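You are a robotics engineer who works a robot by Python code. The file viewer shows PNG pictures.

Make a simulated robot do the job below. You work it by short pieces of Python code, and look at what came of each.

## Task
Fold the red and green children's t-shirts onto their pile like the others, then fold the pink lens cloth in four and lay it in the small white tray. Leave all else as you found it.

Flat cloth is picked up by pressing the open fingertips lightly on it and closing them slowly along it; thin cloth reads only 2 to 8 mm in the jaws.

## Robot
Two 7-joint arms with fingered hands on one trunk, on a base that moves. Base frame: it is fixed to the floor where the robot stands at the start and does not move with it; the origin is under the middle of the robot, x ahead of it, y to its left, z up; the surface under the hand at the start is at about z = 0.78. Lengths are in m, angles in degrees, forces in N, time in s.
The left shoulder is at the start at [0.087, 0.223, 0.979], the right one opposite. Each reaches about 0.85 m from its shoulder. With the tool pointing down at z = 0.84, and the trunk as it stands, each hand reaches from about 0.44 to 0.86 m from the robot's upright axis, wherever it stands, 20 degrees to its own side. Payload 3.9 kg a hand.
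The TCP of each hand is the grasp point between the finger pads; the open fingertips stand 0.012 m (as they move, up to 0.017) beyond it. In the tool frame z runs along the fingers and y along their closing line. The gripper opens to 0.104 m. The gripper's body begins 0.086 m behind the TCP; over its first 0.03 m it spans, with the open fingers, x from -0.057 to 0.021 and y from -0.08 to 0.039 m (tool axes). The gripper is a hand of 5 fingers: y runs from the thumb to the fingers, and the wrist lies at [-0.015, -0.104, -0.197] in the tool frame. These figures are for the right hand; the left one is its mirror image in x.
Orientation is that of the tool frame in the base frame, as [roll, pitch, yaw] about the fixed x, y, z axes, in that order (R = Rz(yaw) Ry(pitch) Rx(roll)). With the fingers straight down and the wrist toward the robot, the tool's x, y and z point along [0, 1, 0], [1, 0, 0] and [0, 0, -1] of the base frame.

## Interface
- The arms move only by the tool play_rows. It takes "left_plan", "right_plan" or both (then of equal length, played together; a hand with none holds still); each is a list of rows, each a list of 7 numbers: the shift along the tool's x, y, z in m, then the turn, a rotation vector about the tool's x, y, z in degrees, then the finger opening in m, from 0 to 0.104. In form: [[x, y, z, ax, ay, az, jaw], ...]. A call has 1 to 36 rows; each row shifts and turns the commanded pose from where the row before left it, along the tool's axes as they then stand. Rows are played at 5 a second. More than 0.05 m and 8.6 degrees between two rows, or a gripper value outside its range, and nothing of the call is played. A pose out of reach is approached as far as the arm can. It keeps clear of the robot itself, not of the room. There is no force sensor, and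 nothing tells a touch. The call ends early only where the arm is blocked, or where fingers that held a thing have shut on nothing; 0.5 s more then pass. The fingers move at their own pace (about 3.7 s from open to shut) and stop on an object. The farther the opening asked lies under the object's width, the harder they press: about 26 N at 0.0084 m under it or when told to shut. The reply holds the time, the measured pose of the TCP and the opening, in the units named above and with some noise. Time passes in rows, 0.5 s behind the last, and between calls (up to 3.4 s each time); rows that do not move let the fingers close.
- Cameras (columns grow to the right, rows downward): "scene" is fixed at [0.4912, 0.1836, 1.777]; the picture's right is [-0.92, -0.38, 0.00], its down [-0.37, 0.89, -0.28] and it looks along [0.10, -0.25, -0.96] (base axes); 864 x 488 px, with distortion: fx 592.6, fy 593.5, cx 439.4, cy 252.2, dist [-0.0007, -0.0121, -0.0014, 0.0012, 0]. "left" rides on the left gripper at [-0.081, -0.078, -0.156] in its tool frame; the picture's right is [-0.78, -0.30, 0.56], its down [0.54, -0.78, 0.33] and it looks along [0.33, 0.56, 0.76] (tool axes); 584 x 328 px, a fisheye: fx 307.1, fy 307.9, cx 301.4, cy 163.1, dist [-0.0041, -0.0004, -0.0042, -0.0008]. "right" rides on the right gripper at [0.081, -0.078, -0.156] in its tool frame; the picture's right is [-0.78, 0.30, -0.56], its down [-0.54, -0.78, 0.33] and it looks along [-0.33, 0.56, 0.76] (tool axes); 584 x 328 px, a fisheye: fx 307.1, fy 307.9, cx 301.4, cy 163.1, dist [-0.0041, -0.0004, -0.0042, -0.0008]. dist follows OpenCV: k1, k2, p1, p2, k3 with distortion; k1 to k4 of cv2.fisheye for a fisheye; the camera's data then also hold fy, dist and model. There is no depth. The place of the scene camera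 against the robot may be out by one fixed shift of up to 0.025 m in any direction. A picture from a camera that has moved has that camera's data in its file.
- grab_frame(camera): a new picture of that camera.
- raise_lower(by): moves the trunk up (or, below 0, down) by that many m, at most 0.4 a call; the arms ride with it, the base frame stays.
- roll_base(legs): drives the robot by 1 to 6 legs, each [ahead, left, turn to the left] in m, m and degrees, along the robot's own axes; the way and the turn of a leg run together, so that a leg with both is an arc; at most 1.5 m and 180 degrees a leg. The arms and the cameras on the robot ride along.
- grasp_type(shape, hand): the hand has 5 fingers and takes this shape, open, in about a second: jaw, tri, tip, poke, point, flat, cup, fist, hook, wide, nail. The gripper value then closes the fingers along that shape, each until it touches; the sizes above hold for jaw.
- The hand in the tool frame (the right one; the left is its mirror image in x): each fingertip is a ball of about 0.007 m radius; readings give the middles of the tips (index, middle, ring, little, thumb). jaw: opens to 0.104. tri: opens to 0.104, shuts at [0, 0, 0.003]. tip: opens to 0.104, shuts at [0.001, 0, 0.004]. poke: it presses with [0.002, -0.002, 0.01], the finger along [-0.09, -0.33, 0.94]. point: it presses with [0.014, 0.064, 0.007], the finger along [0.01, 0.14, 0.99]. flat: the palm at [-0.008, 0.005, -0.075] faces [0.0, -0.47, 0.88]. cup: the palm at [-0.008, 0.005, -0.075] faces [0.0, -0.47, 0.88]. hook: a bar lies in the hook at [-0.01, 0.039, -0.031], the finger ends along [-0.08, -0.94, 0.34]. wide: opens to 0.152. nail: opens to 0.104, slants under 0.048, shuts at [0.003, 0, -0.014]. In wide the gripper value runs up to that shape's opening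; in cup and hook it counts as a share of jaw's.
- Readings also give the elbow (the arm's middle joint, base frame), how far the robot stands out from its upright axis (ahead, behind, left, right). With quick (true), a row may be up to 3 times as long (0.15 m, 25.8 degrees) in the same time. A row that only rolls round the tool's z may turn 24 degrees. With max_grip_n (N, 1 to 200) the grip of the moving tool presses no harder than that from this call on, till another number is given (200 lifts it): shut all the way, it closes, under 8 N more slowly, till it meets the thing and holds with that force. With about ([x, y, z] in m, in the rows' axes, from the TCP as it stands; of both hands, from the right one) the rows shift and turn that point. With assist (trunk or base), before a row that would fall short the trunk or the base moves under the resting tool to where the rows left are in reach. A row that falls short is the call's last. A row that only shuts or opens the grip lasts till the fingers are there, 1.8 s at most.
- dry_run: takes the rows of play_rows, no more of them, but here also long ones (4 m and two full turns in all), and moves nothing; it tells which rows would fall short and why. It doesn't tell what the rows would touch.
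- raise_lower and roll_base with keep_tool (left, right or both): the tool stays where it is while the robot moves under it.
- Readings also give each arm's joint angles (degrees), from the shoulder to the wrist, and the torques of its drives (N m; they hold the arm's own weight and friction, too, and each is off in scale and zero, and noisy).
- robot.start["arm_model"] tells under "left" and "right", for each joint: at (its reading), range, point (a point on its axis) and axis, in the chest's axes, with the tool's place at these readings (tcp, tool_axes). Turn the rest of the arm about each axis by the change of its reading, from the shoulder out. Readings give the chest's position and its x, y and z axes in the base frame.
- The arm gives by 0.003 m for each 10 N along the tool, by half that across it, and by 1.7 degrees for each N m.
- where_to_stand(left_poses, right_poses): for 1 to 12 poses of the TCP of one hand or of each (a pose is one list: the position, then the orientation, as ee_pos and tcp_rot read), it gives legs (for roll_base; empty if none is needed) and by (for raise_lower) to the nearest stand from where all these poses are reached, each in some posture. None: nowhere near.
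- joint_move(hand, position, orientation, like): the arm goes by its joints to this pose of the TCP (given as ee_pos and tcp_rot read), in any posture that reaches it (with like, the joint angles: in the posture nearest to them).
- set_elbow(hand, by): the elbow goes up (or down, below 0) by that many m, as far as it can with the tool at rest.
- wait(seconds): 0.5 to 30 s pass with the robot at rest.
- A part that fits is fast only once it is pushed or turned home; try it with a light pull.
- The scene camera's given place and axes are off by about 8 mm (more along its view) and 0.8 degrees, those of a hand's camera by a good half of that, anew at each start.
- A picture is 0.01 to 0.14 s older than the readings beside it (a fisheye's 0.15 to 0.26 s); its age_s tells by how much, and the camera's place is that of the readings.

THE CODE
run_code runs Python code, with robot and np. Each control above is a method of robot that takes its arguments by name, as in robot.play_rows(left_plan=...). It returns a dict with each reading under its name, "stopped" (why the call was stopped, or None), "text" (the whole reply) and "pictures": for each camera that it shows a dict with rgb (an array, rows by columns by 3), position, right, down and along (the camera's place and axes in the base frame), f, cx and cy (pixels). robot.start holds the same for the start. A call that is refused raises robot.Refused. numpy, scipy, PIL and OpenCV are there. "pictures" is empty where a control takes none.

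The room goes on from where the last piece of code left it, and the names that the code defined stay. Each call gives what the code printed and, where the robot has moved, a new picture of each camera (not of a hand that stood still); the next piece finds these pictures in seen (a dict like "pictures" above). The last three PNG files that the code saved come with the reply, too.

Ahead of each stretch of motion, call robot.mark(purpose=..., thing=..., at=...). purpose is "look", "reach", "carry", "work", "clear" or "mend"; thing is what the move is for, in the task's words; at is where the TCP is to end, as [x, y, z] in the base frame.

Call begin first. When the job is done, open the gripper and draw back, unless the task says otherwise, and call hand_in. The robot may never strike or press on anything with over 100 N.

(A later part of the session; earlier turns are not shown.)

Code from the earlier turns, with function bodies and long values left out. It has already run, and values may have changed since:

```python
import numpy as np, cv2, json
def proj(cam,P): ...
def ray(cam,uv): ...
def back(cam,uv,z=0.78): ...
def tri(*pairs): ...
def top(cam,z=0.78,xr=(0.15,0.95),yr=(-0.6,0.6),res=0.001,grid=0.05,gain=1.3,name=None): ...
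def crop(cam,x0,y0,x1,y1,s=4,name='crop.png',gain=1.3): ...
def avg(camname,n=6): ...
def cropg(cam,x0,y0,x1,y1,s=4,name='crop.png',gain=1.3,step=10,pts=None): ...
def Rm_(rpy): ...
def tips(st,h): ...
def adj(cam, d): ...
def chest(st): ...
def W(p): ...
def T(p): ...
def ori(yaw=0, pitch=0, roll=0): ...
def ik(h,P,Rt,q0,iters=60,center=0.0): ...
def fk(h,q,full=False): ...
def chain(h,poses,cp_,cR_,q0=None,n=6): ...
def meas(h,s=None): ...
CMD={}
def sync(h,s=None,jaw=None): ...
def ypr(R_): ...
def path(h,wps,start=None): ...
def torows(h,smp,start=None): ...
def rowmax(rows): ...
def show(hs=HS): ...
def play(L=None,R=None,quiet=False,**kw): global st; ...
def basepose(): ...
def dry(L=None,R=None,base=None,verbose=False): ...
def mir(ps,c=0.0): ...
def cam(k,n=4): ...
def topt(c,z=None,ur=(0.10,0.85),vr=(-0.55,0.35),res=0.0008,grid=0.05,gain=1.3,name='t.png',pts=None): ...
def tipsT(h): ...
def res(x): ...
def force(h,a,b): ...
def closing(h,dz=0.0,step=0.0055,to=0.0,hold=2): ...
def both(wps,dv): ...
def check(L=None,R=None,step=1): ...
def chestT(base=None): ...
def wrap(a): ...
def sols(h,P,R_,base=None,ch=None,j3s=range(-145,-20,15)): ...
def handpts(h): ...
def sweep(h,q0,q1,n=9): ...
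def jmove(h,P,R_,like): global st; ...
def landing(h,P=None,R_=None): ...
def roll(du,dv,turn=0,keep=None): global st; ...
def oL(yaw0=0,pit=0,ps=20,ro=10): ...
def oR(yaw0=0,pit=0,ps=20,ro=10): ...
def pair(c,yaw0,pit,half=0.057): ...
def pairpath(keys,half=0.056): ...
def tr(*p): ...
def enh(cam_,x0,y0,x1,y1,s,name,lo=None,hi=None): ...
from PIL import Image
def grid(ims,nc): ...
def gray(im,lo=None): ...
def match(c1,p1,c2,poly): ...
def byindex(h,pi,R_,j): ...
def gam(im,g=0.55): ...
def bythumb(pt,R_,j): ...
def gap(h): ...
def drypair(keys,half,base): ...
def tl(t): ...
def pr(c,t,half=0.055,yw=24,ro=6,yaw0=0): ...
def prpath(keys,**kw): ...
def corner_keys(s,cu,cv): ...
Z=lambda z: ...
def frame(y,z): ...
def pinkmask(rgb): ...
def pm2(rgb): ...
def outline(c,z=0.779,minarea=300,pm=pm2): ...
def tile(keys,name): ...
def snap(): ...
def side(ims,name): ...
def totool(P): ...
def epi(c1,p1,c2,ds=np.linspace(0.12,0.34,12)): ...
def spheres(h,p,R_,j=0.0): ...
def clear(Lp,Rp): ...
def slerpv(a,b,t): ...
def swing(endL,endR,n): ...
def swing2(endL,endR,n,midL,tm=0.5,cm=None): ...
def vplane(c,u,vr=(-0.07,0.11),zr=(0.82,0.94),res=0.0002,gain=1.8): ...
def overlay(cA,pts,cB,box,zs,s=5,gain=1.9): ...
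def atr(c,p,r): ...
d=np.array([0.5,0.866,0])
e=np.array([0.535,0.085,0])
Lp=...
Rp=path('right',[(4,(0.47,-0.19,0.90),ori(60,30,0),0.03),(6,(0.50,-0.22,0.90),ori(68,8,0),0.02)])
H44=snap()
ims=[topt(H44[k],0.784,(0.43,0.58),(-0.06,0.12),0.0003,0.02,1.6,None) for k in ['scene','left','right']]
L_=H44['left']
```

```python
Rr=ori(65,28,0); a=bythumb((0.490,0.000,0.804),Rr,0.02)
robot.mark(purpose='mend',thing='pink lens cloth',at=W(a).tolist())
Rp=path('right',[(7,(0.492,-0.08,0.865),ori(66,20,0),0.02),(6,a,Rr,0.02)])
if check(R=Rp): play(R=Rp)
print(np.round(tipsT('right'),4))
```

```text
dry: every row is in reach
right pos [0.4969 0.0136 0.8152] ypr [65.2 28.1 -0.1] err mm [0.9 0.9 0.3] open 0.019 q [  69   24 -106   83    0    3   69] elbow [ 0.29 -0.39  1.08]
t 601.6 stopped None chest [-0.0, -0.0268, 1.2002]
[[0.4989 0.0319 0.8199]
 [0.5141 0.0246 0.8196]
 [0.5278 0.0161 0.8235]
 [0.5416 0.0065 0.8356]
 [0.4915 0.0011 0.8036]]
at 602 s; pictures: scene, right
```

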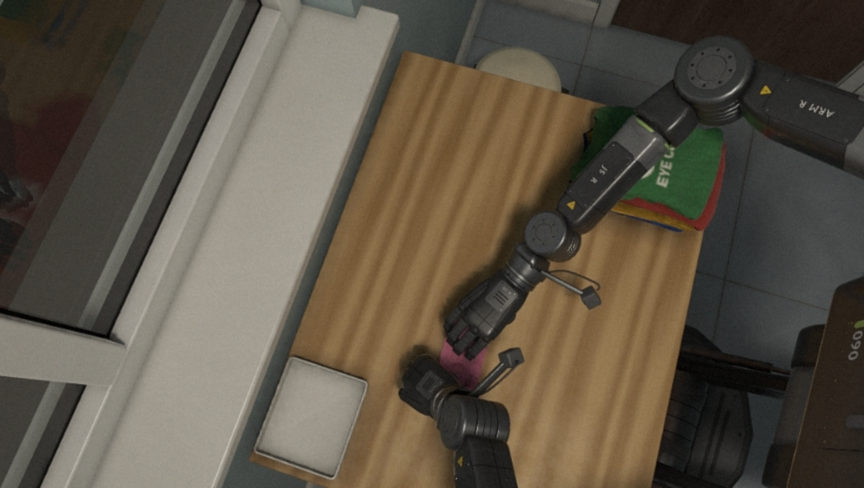

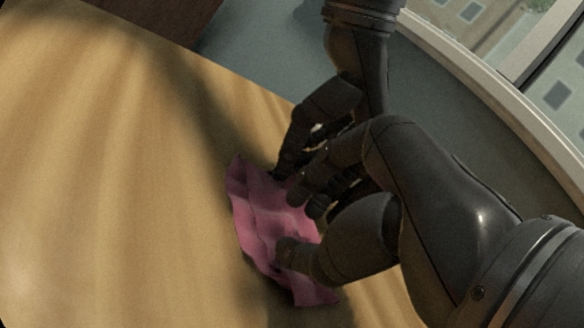

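```python
H45=snap(); tp=tipsT('right')
side([cropg(H45['left'],370,50,490,210,5,None,1.9),cropg(H45['right'],210,150,340,290,6,None,1.9)],'h.png')
ims=[topt(H45[k],0.783,(0.45,0.56),(-0.06,0.06),0.0002,0.02,1.9,None,pts=tp) for k in ['left','right']]
Image.fromarray(np.hstack(ims)).save('t.png')
```

```text
at 603 s; pictures: h.png, t.png
```

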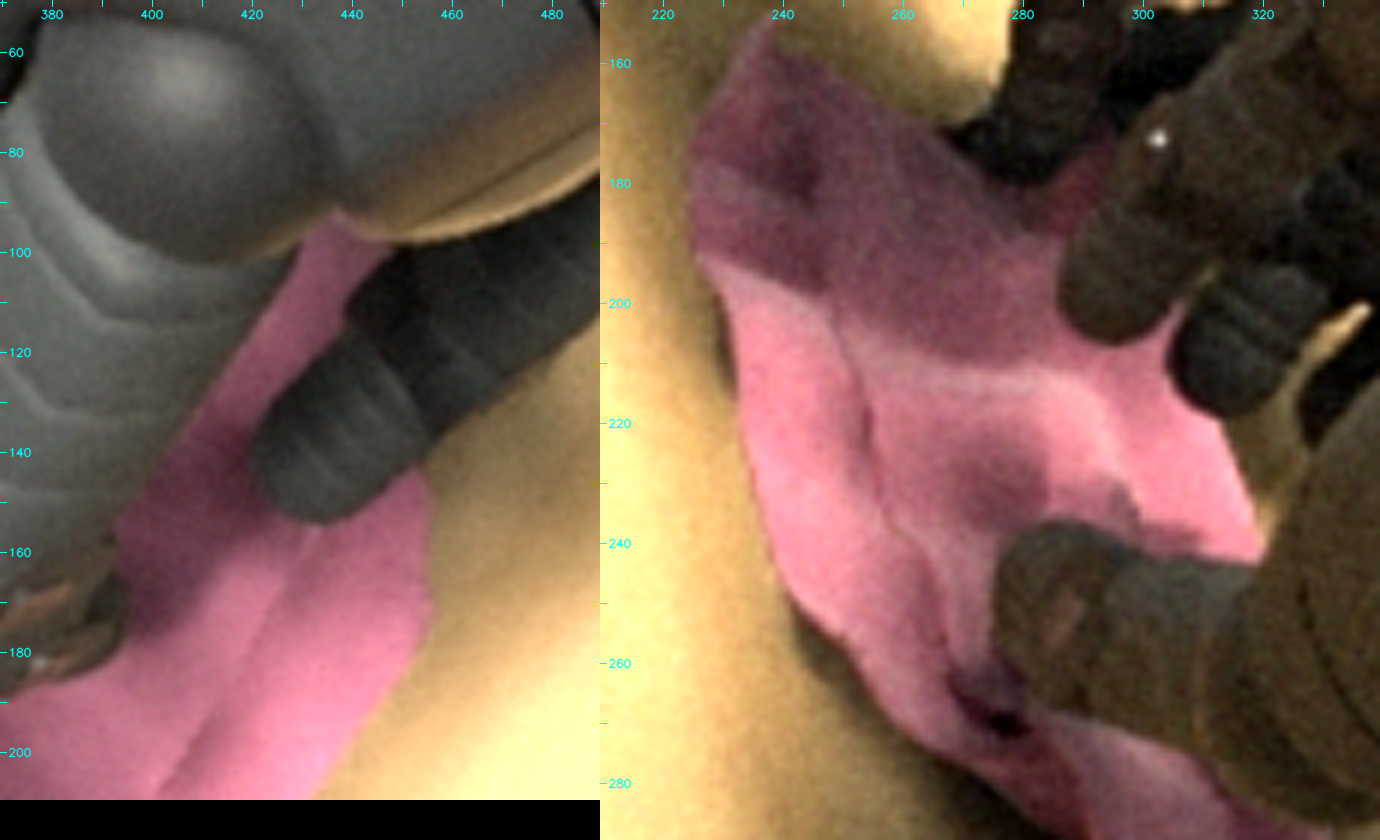

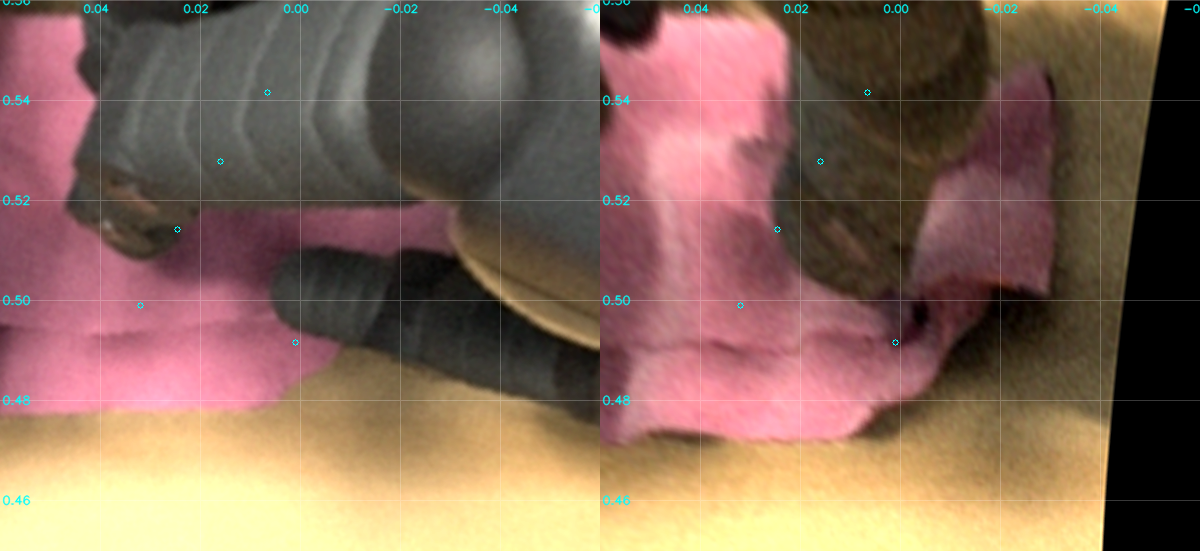

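```python
s0=np.array([0.488,0.003,0]); d=np.array([-0.5,-0.866,0])
robot.mark(purpose='mend',thing='pink lens cloth',at=W(bythumb(s0+0.03*d+[0,0,0.786],Rr,0.02)).tolist())
Rp=path('right',[(3,bythumb(s0+[0,0,0.7875],Rr,0.02),Rr,0.02),(1,None,None,None),(7,bythumb(s0+0.03*d+[0,0,0.7855],Rr,0.02),Rr,0.02)])
play(R=Rp); print(np.round(tipsT('right'),4),gap('left')[0])
```

```text
right pos [ 0.4796 -0.0082  0.7996] ypr [65.1 28.3 -0.2] err mm [0.7 2.  3.2] open 0.0194 q [  65   28 -104   86   -2    3   66] elbow [ 0.27 -0.41  1.06]
t 605.3 stopped None chest [-0.0007, -0.0268, 1.2002]
[[ 0.4817  0.01    0.8043]
 [ 0.4969  0.0026  0.8041]
 [ 0.5106 -0.0059  0.808 ]
 [ 0.5242 -0.0155  0.8201]
 [ 0.4739 -0.0191  0.7895]] [0.0132 0.0155]
at 605 s; pictures: scene, right
```

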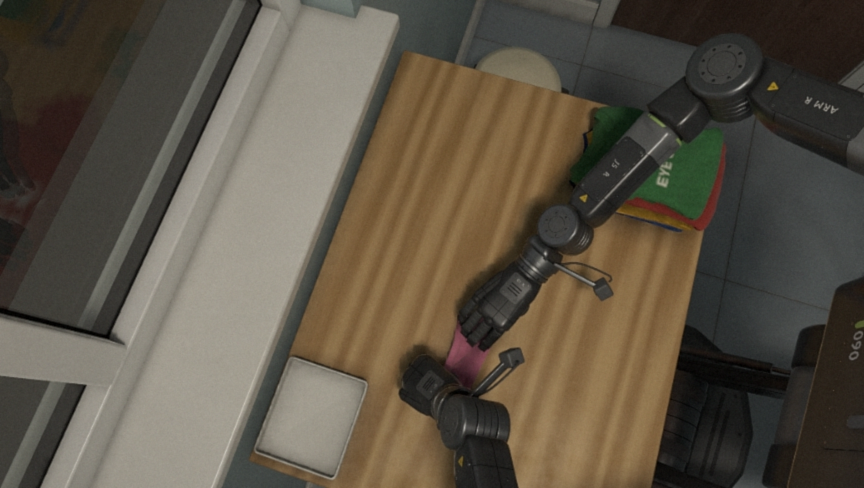

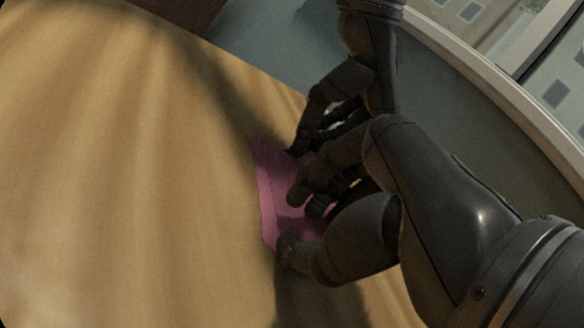

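```python
H46=snap(); tp=tipsT('right')
side([cropg(H46['left'],360,50,500,230,5,None,1.9),cropg(H46['right'],200,130,350,300,5,None,1.9)],'h.png')
ims=[topt(H46[k],0.783,(0.43,0.56),(-0.07,0.07),0.0002,0.02,1.9,None,pts=tp) for k in ['left','right']]
Image.fromarray(np.hstack(ims)).save('t.png')
```

```text
at 605 s; pictures: h.png, t.png
```

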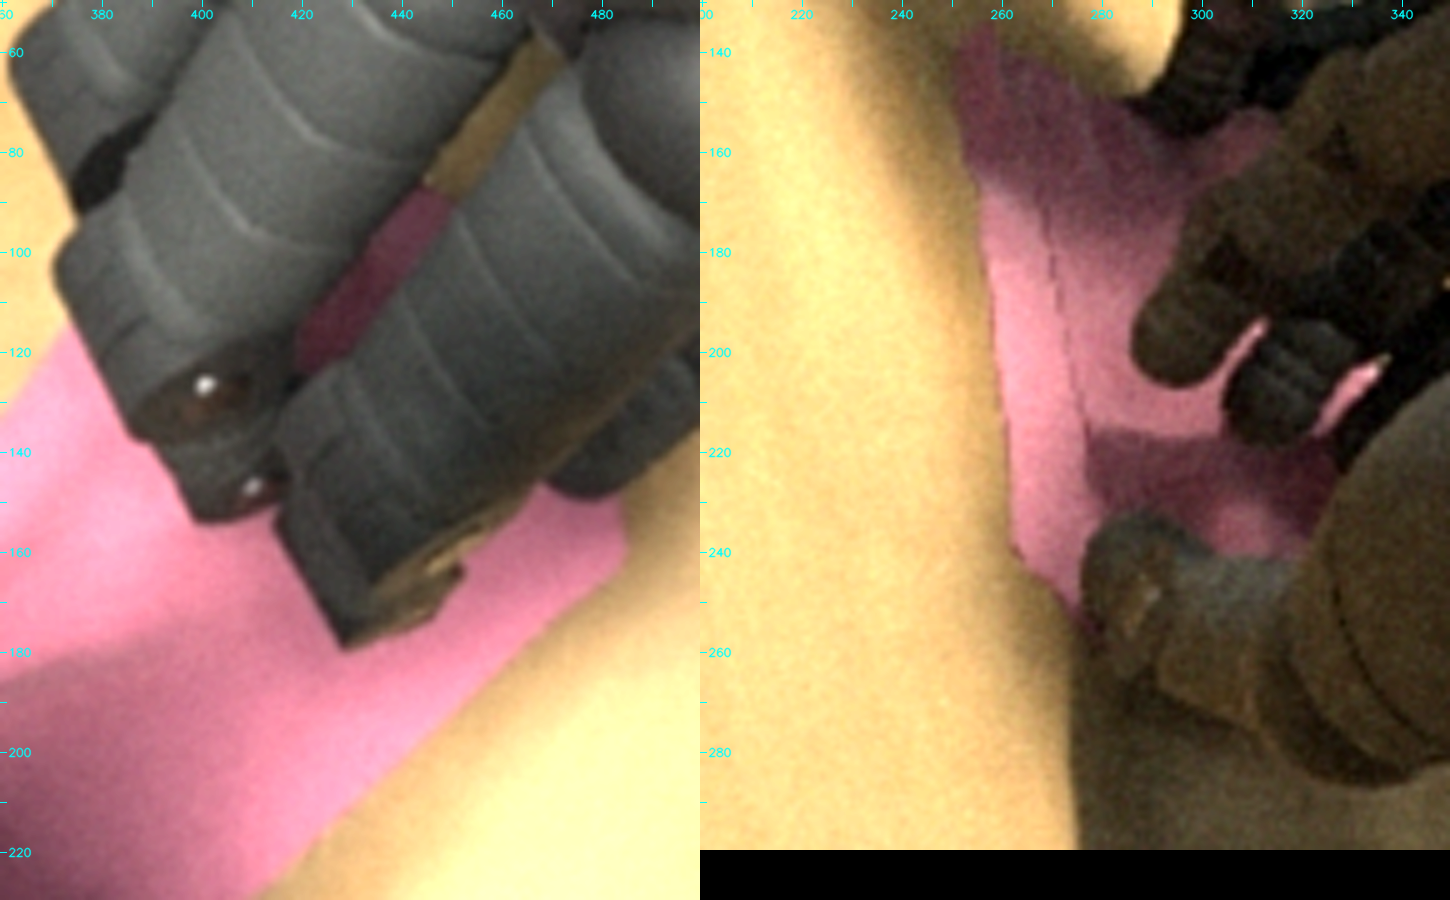

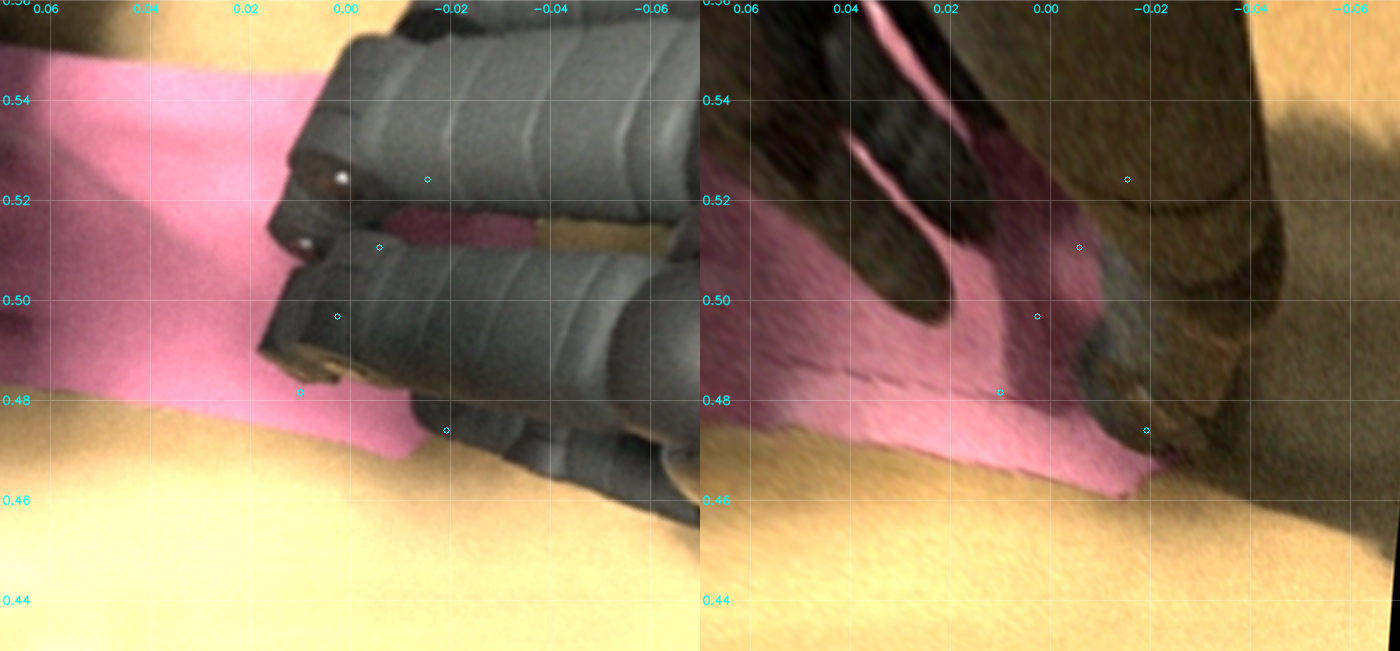

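```python
Rp=path('right',[(7,bythumb(s0+0.058*d+[0,0,0.7862],Rr,0.02),Rr,0.02),(4,bythumb(s0+0.07*d+[0,0,0.82],Rr,0.02),Rr,0.02)])
robot.mark(purpose='mend',thing='pink lens cloth',at=W(Rp[-1][0]).tolist())
play(R=Rp); print(np.round(tipsT('right'),4),gap('left')[0])
```

```text
right pos [ 0.4591 -0.0445  0.8318] ypr [65.1 28.1 -0.1] err mm [0.1 0.4 0.9] open 0.0197 q [  70   36 -106   97    0    2   67] elbow [ 0.26 -0.45  1.09]
t 607.9 stopped None chest [-0.0002, -0.0273, 1.2002]
[[ 0.4612 -0.0262  0.8365]
 [ 0.4764 -0.0336  0.8362]
 [ 0.49   -0.0421  0.8401]
 [ 0.5038 -0.0517  0.8522]
 [ 0.4529 -0.0579  0.8208]] [0.0132 0.0155]
at 608 s; pictures: scene, right
```

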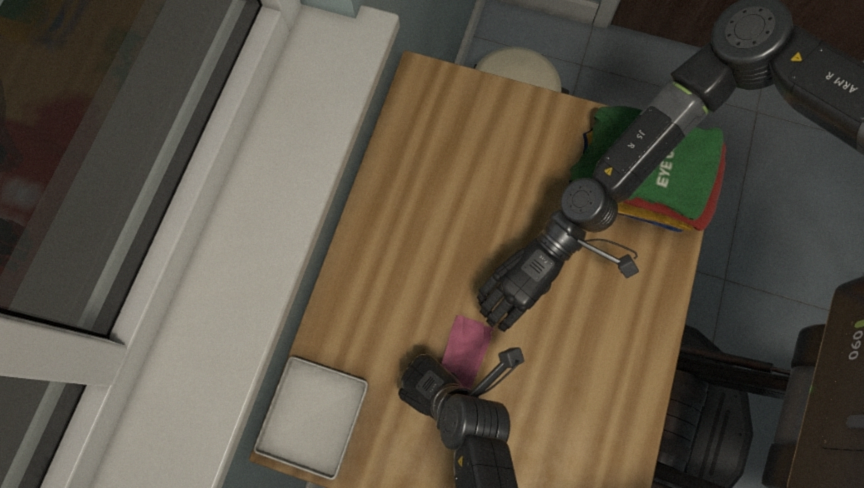

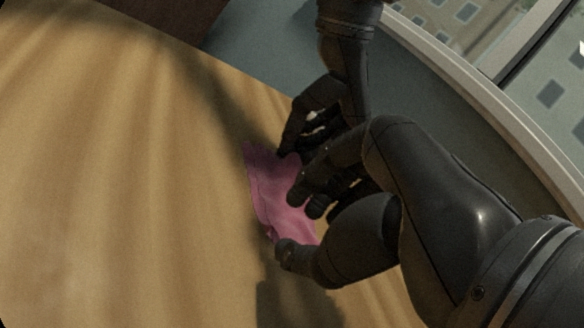

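```python
H47=snap(); tp=tipsT('right')
side([cropg(H47['left'],360,50,520,250,4,None,1.7),cropg(H47['right'],230,100,360,260,5,None,1.9)],'h.png')
ims=[topt(H47[k],0.783,(0.41,0.57),(-0.08,0.11),0.0003,0.02,1.7,None,pts=tp) for k in ['scene','left','right']]
Image.fromarray(np.hstack(ims)).save('t.png')
```

```text
at 608 s; pictures: h.png, t.png
```

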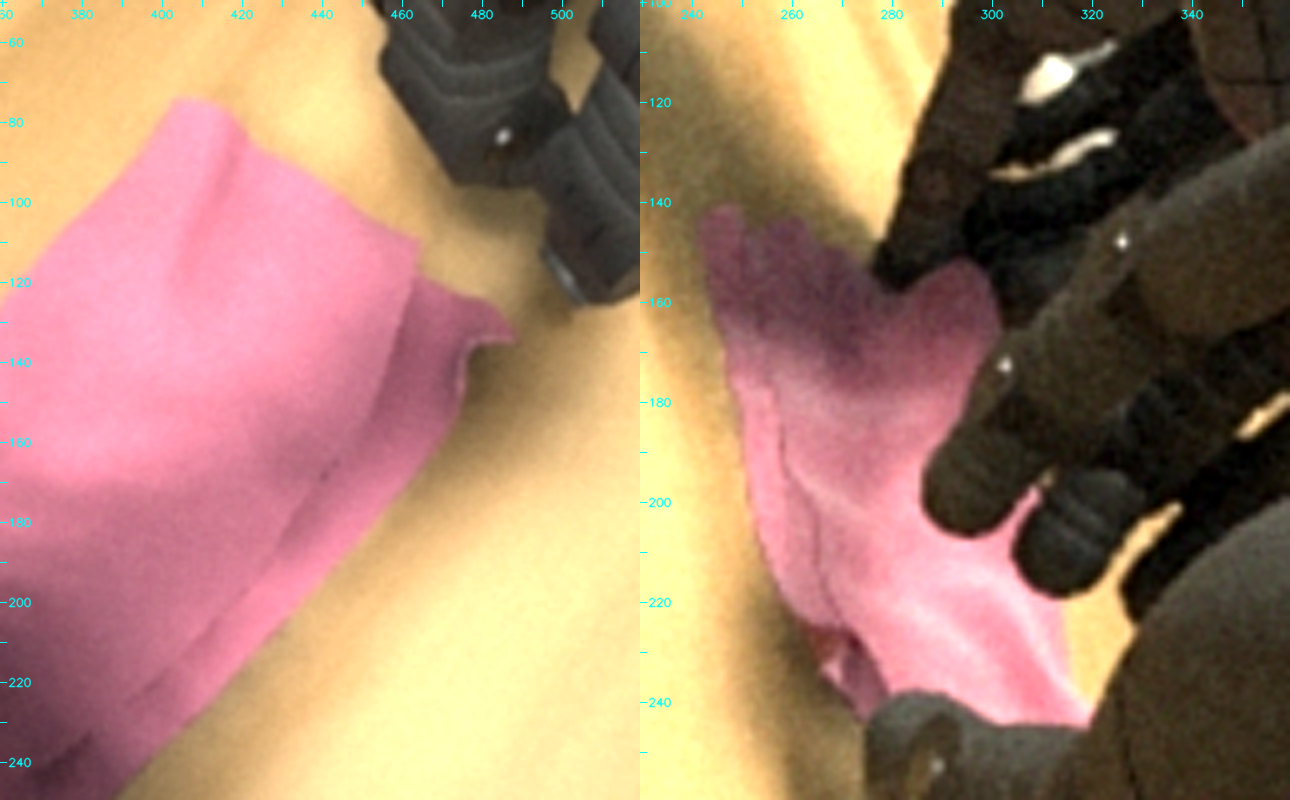

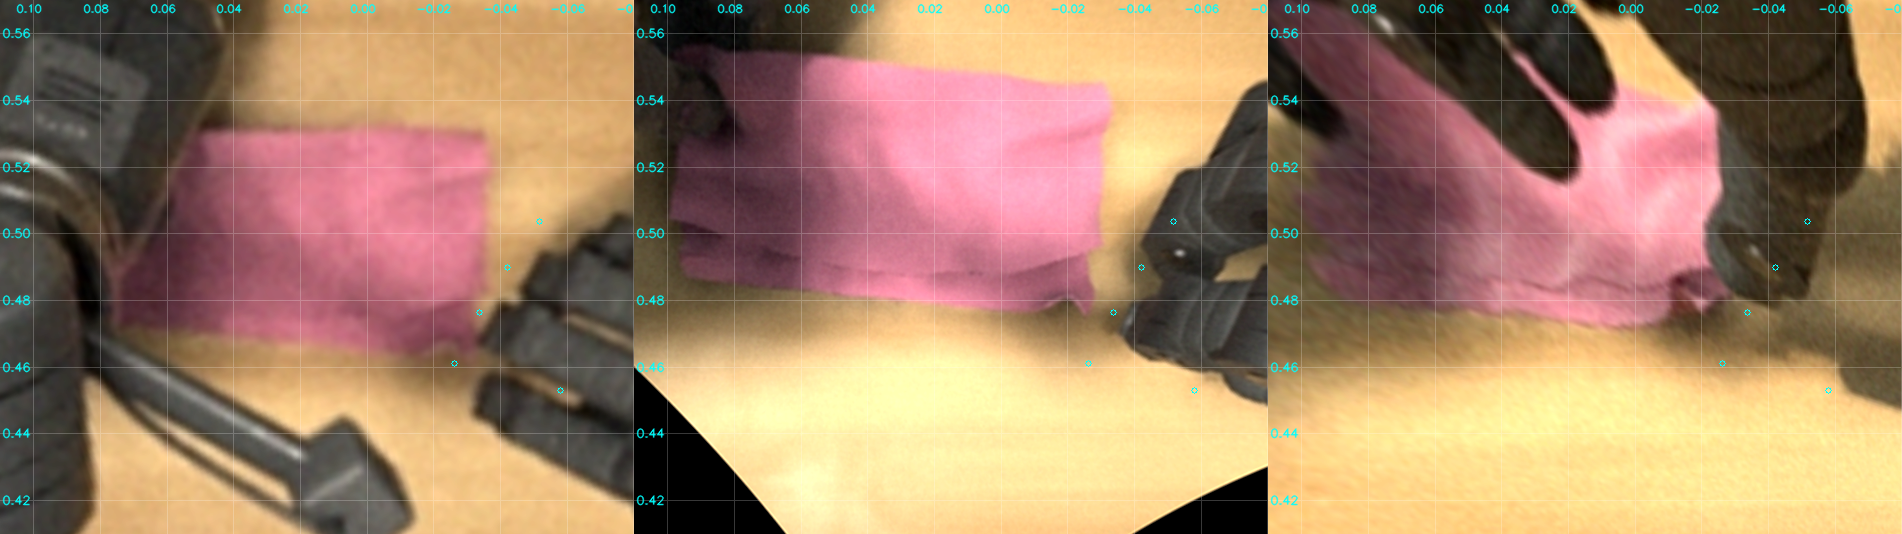

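```python
robot.mark(purpose='reach',thing='pink lens cloth',at=W([0.527,0.032,0.825]).tolist())
p1,R1=CMD['left'][0].copy(),CMD['left'][1]
th=p1+R1@np.array([0,-0.0075,0.003])
Lp=path('left',[(3,bythumb(th+[0,0,0.002],R1,0.014),R1,0.014),(3,bythumb(th+[0,0.002,0.012],R1,0.028),R1,0.028),(3,bythumb(th+[0,0.002,0.04],R1,0.04),ori(-28,-6,-2),0.04),(11,(0.527,0.036,0.842),ori(-88,0.8,0),0.088),(3,(0.527,0.032,0.825),ori(-94,0.8,0),0.09)])
Rp=path('right',[(9,(0.45,-0.125,0.865),ori(42,20,0),0.02)])
print(min(c[0] for c in clear(Lp,Rp)))
if check(Lp,Rp): play(Lp,Rp)
print(np.round(tipsT('left'),4))
```

```text
63
dry: every row is in reach
left pos [0.5253 0.0311 0.8248] ypr [-94.2   1.    0. ] err mm [-1.7 -0.9 -0.2] open 0.0884 q [  77   34 -100   74  120  -48  -66] elbow [0.34 0.33 1.13]
right pos [ 0.4499 -0.125   0.8656] ypr [41.9 20.1 -0.2] err mm [-0.1  0.   0.6] open 0.0197 q [  77   48 -110  116    6  -27   74] elbow [ 0.22 -0.5   1.14]
t 613.0 stopped None chest [-0.0004, -0.0278, 1.2014]
[[ 0.5153 -0.0201  0.8218]
 [ 0.5325 -0.0212  0.8215]
 [ 0.5491 -0.0229  0.8259]
 [ 0.5641 -0.0234  0.8418]
 [ 0.5299  0.0836  0.8211]]
at 613 s; pictures: scene, right, left
```

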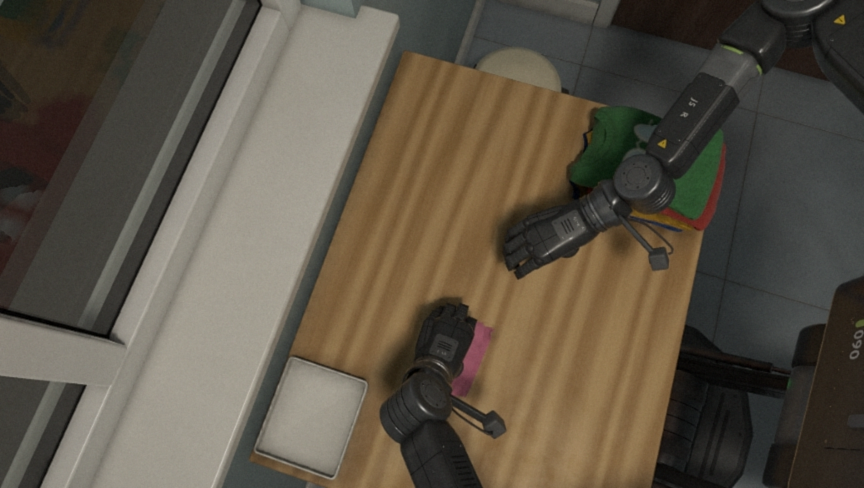

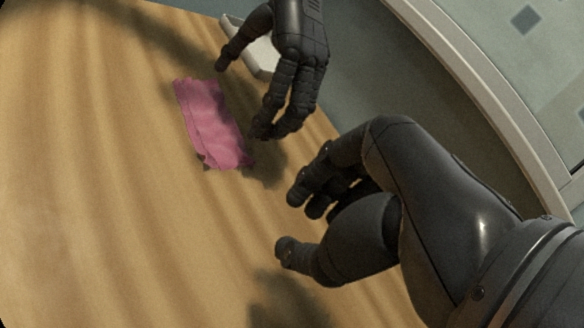

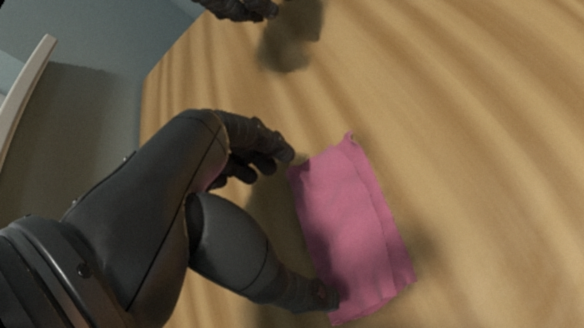

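```python
H48=snap(); tp=tipsT('left')
side([cropg(H48['left'],220,110,400,328,4,None,1.8),cropg(H48['right'],210,60,340,190,6,None,1.8)],'h.png')
ims=[topt(H48[k],0.784,(0.44,0.59),(-0.06,0.12),0.0003,0.02,1.7,None,pts=tp) for k in ['scene','left','right']]
Image.fromarray(np.hstack(ims)).save('t.png')
```

```text
at 613 s; pictures: h.png, t.png
```

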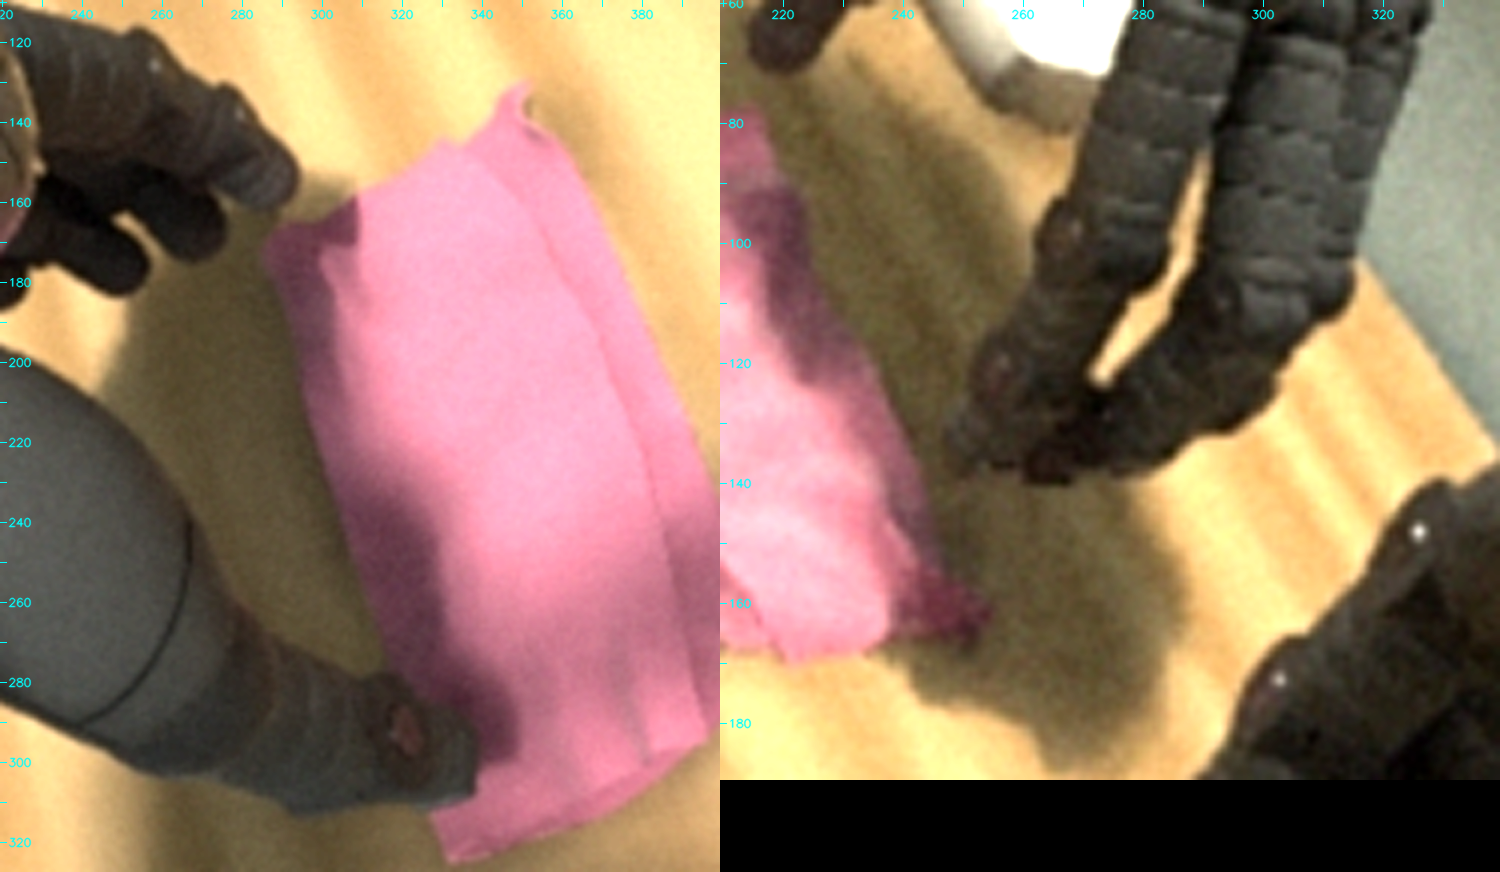

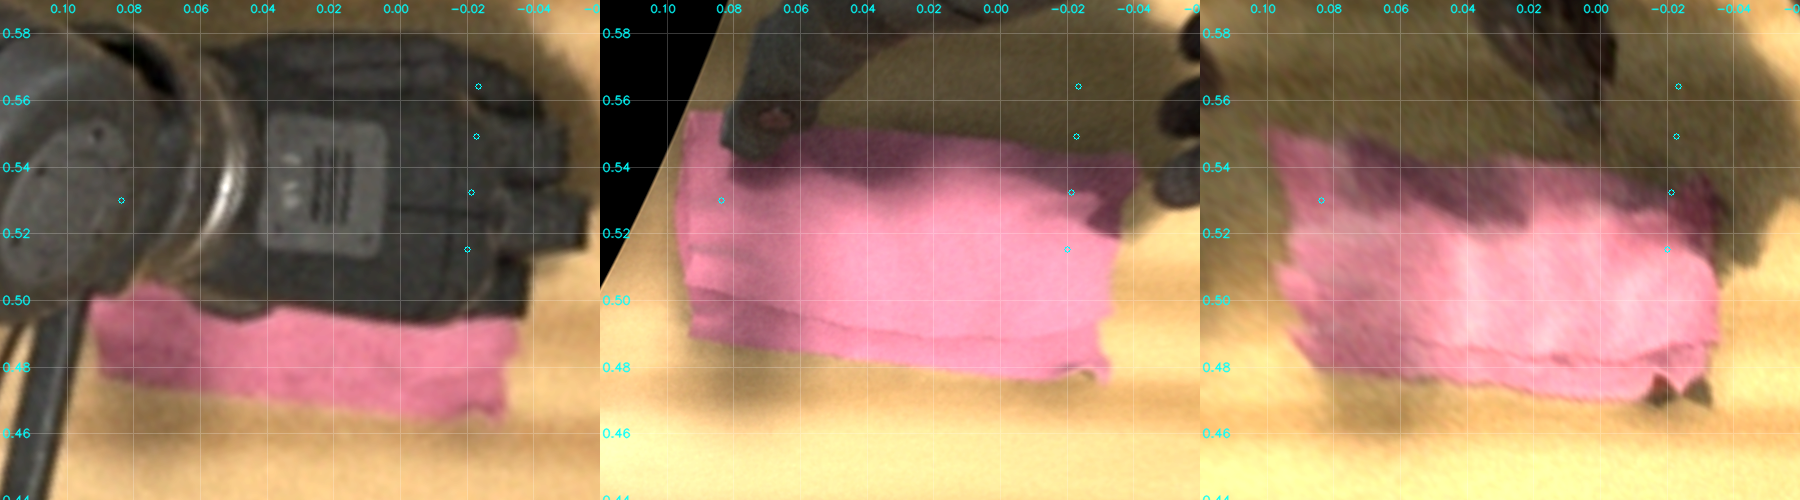

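```python
c=np.array([0.529,0.031,0])
robot.mark(purpose='work',thing='pink lens cloth',at=W(c+[0,0,0.788]).tolist())
Lp=path('left',[(3,c+[0,0,0.798],ori(-96.5,0.6,0),0.087),(3,c+[0,0,0.7877],ori(-96.5,0.6,0),0.087),(1,None,None,None),(10,c+[0,0,0.7877],ori(-96.5,0.9,0),0.05)])
if check(Lp): play(Lp,max_grip_n=12); print(np.round(tipsT('left'),4))
```

```text
dry: every row is in reach
left pos [0.5286 0.0288 0.7914] ypr [-96.4   1.    0.2] err mm [-0.4 -2.2  3.7] open 0.0402 q [ 72  31 -98  68 120 -49 -73] elbow [0.34 0.32 1.1 ]
t 619.1 stopped None chest [-0.0012, -0.0281, 1.2013]
[[ 5.190e-01  3.500e-03  7.896e-01]
 [ 5.372e-01 -9.000e-04  7.891e-01]
 [ 5.529e-01  4.000e-04  7.920e-01]
 [ 5.682e-01 -3.600e-03  8.037e-01]
 [ 5.303e-01  4.790e-02  7.898e-01]]
at 619 s; pictures: scene, left
```

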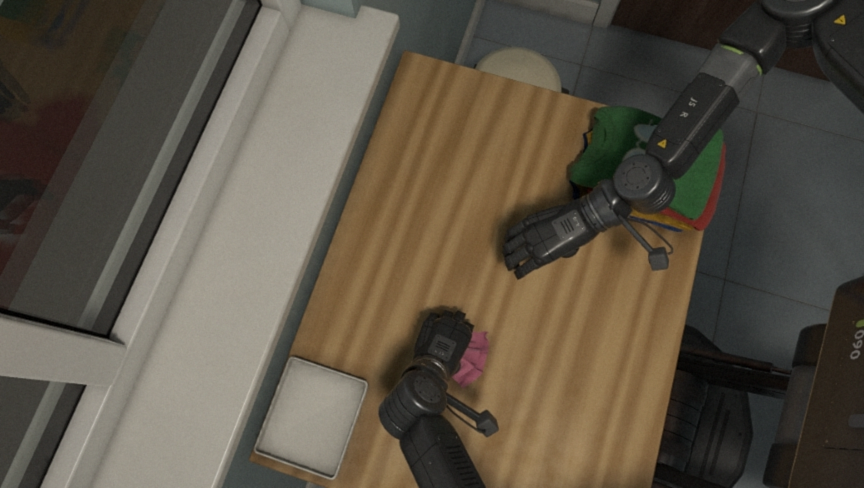

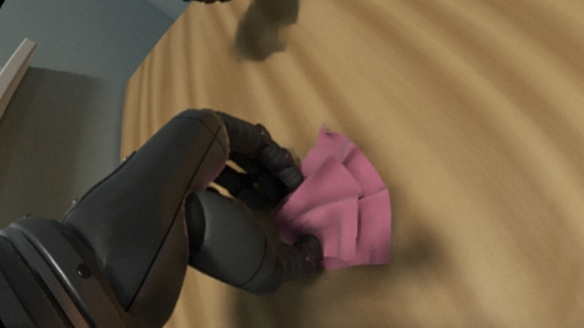

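```python
H49=snap(); tp=tipsT('left')
side([cropg(H49['left'],230,120,410,328,4,None,1.8),cropg(H49['right'],170,70,290,190,7,None,1.7)],'h.png')
ims=[topt(H49[k],0.784,(0.44,0.59),(-0.06,0.12),0.0003,0.02,1.7,None,pts=tp) for k in ['scene','left','right']]
Image.fromarray(np.hstack(ims)).save('t.png')
```

```text
at 619 s; pictures: h.png, t.png
```

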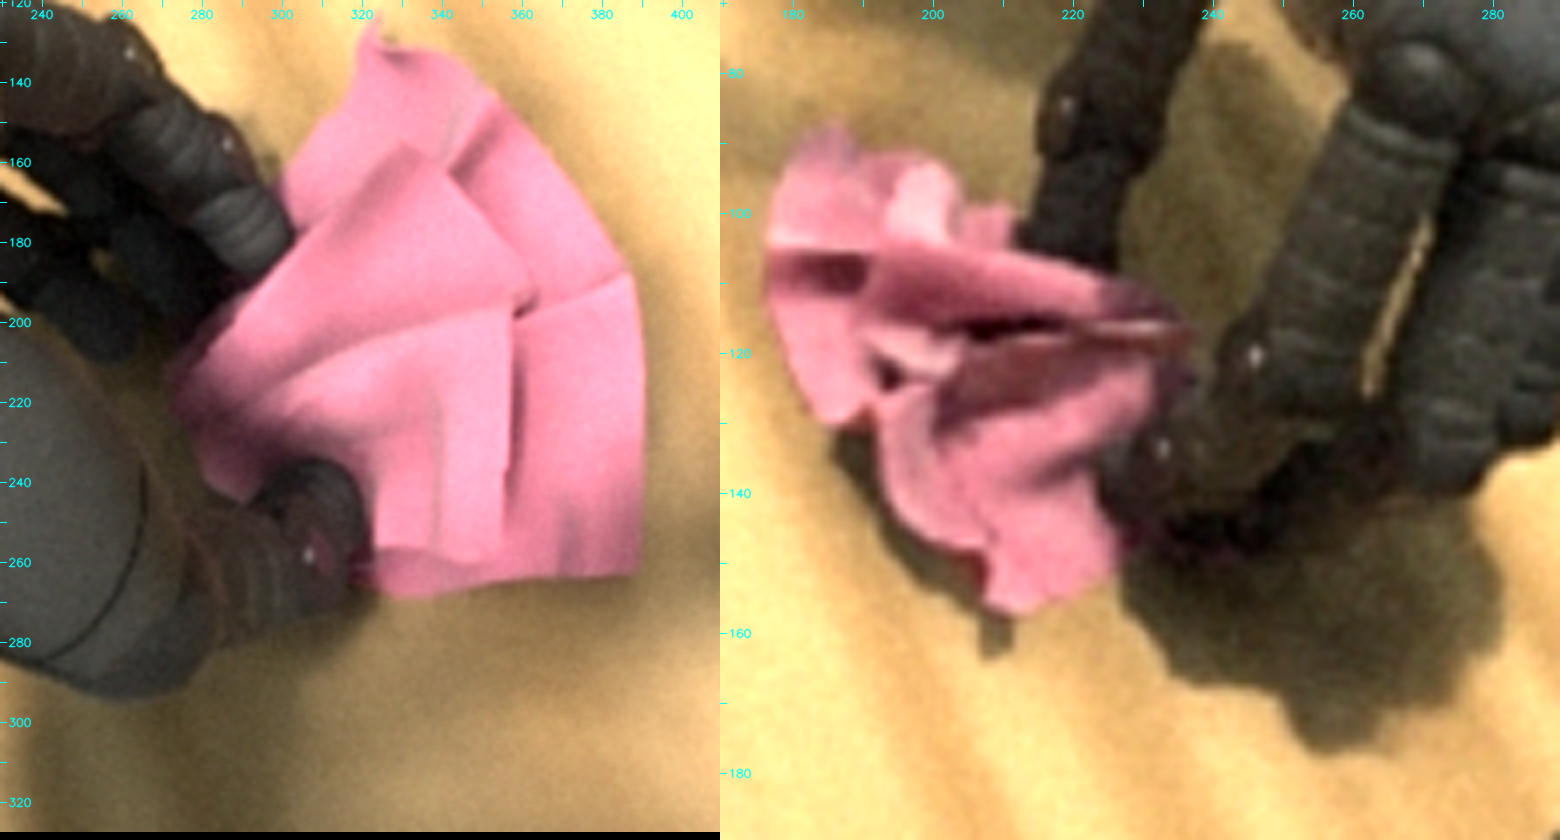

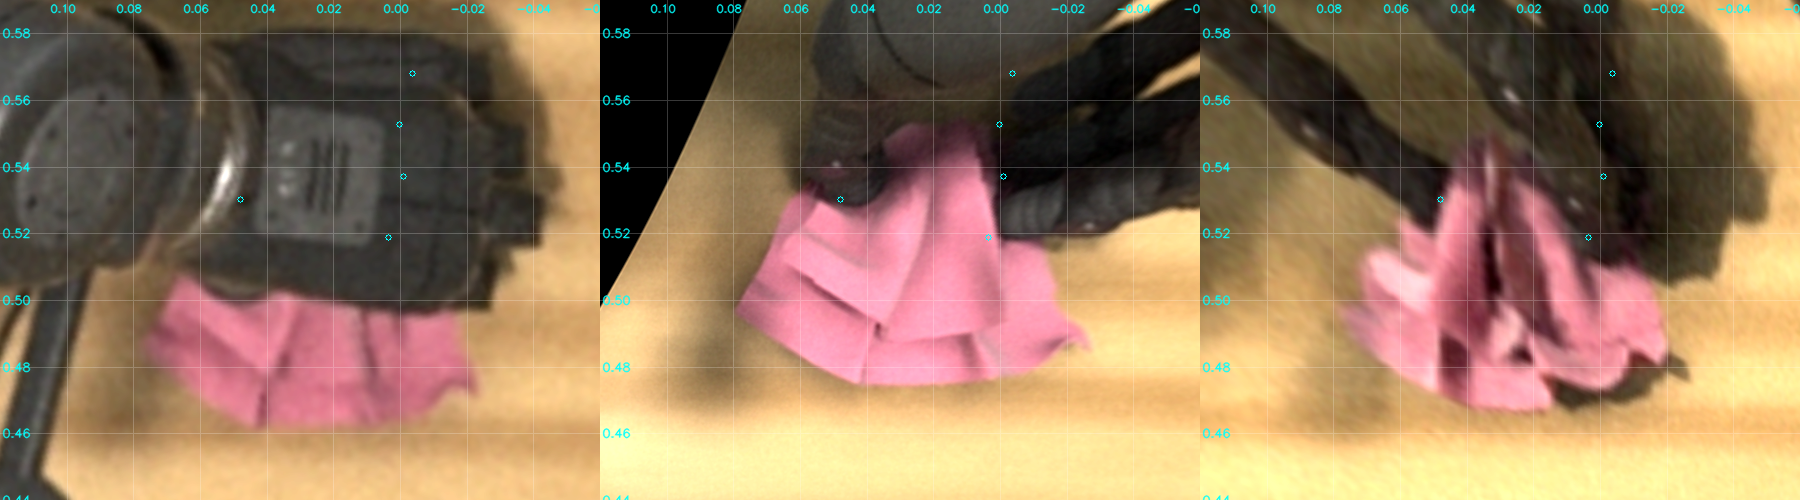

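```python
robot.mark(purpose='mend',thing='pink lens cloth',at=W(c+[0,0,0.788]).tolist())
Lp=path('left',[(10,c+[0,0,0.788],ori(-96.5,0.6,0),0.097)])
play(Lp); print(np.round(tipsT('left'),4))
```

```text
left pos [0.5288 0.0296 0.7913] ypr [-96.3   1.1   0.2] err mm [-0.2 -1.4  3.3] open 0.0989 q [ 72  31 -98  68 120 -49 -73] elbow [0.34 0.32 1.1 ]
t 622.2 stopped None chest [-0.0013, -0.0278, 1.2014]
[[ 0.5169 -0.0193  0.7868]
 [ 0.5332 -0.0281  0.7885]
 [ 0.5512 -0.0239  0.7914]
 [ 0.5655 -0.0268  0.8095]
 [ 0.5356  0.0864  0.7884]]
at 622 s; pictures: scene, left
```

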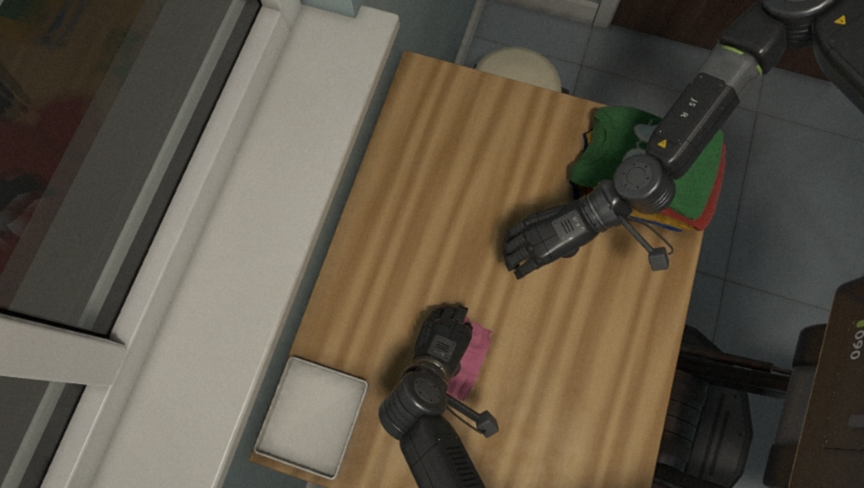

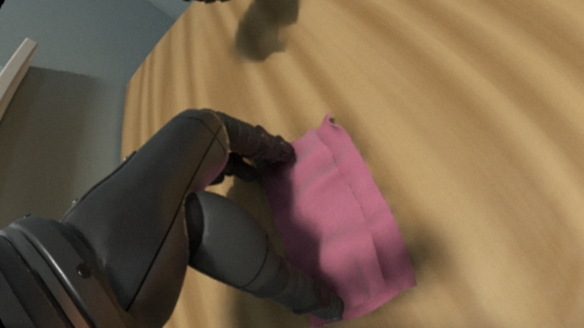

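```python
H50=snap(); tp=tipsT('left')
side([cropg(H50['left'],230,110,430,328,4,None,1.8),cropg(H50['right'],160,65,290,190,7,None,1.7)],'h.png')
ims=[topt(H50[k],0.784,(0.44,0.59),(-0.06,0.12),0.0003,0.02,1.7,None,pts=tp) for k in ['scene','left','right']]
Image.fromarray(np.hstack(ims)).save('t.png')
```

```text
at 623 s; pictures: h.png, t.png
```

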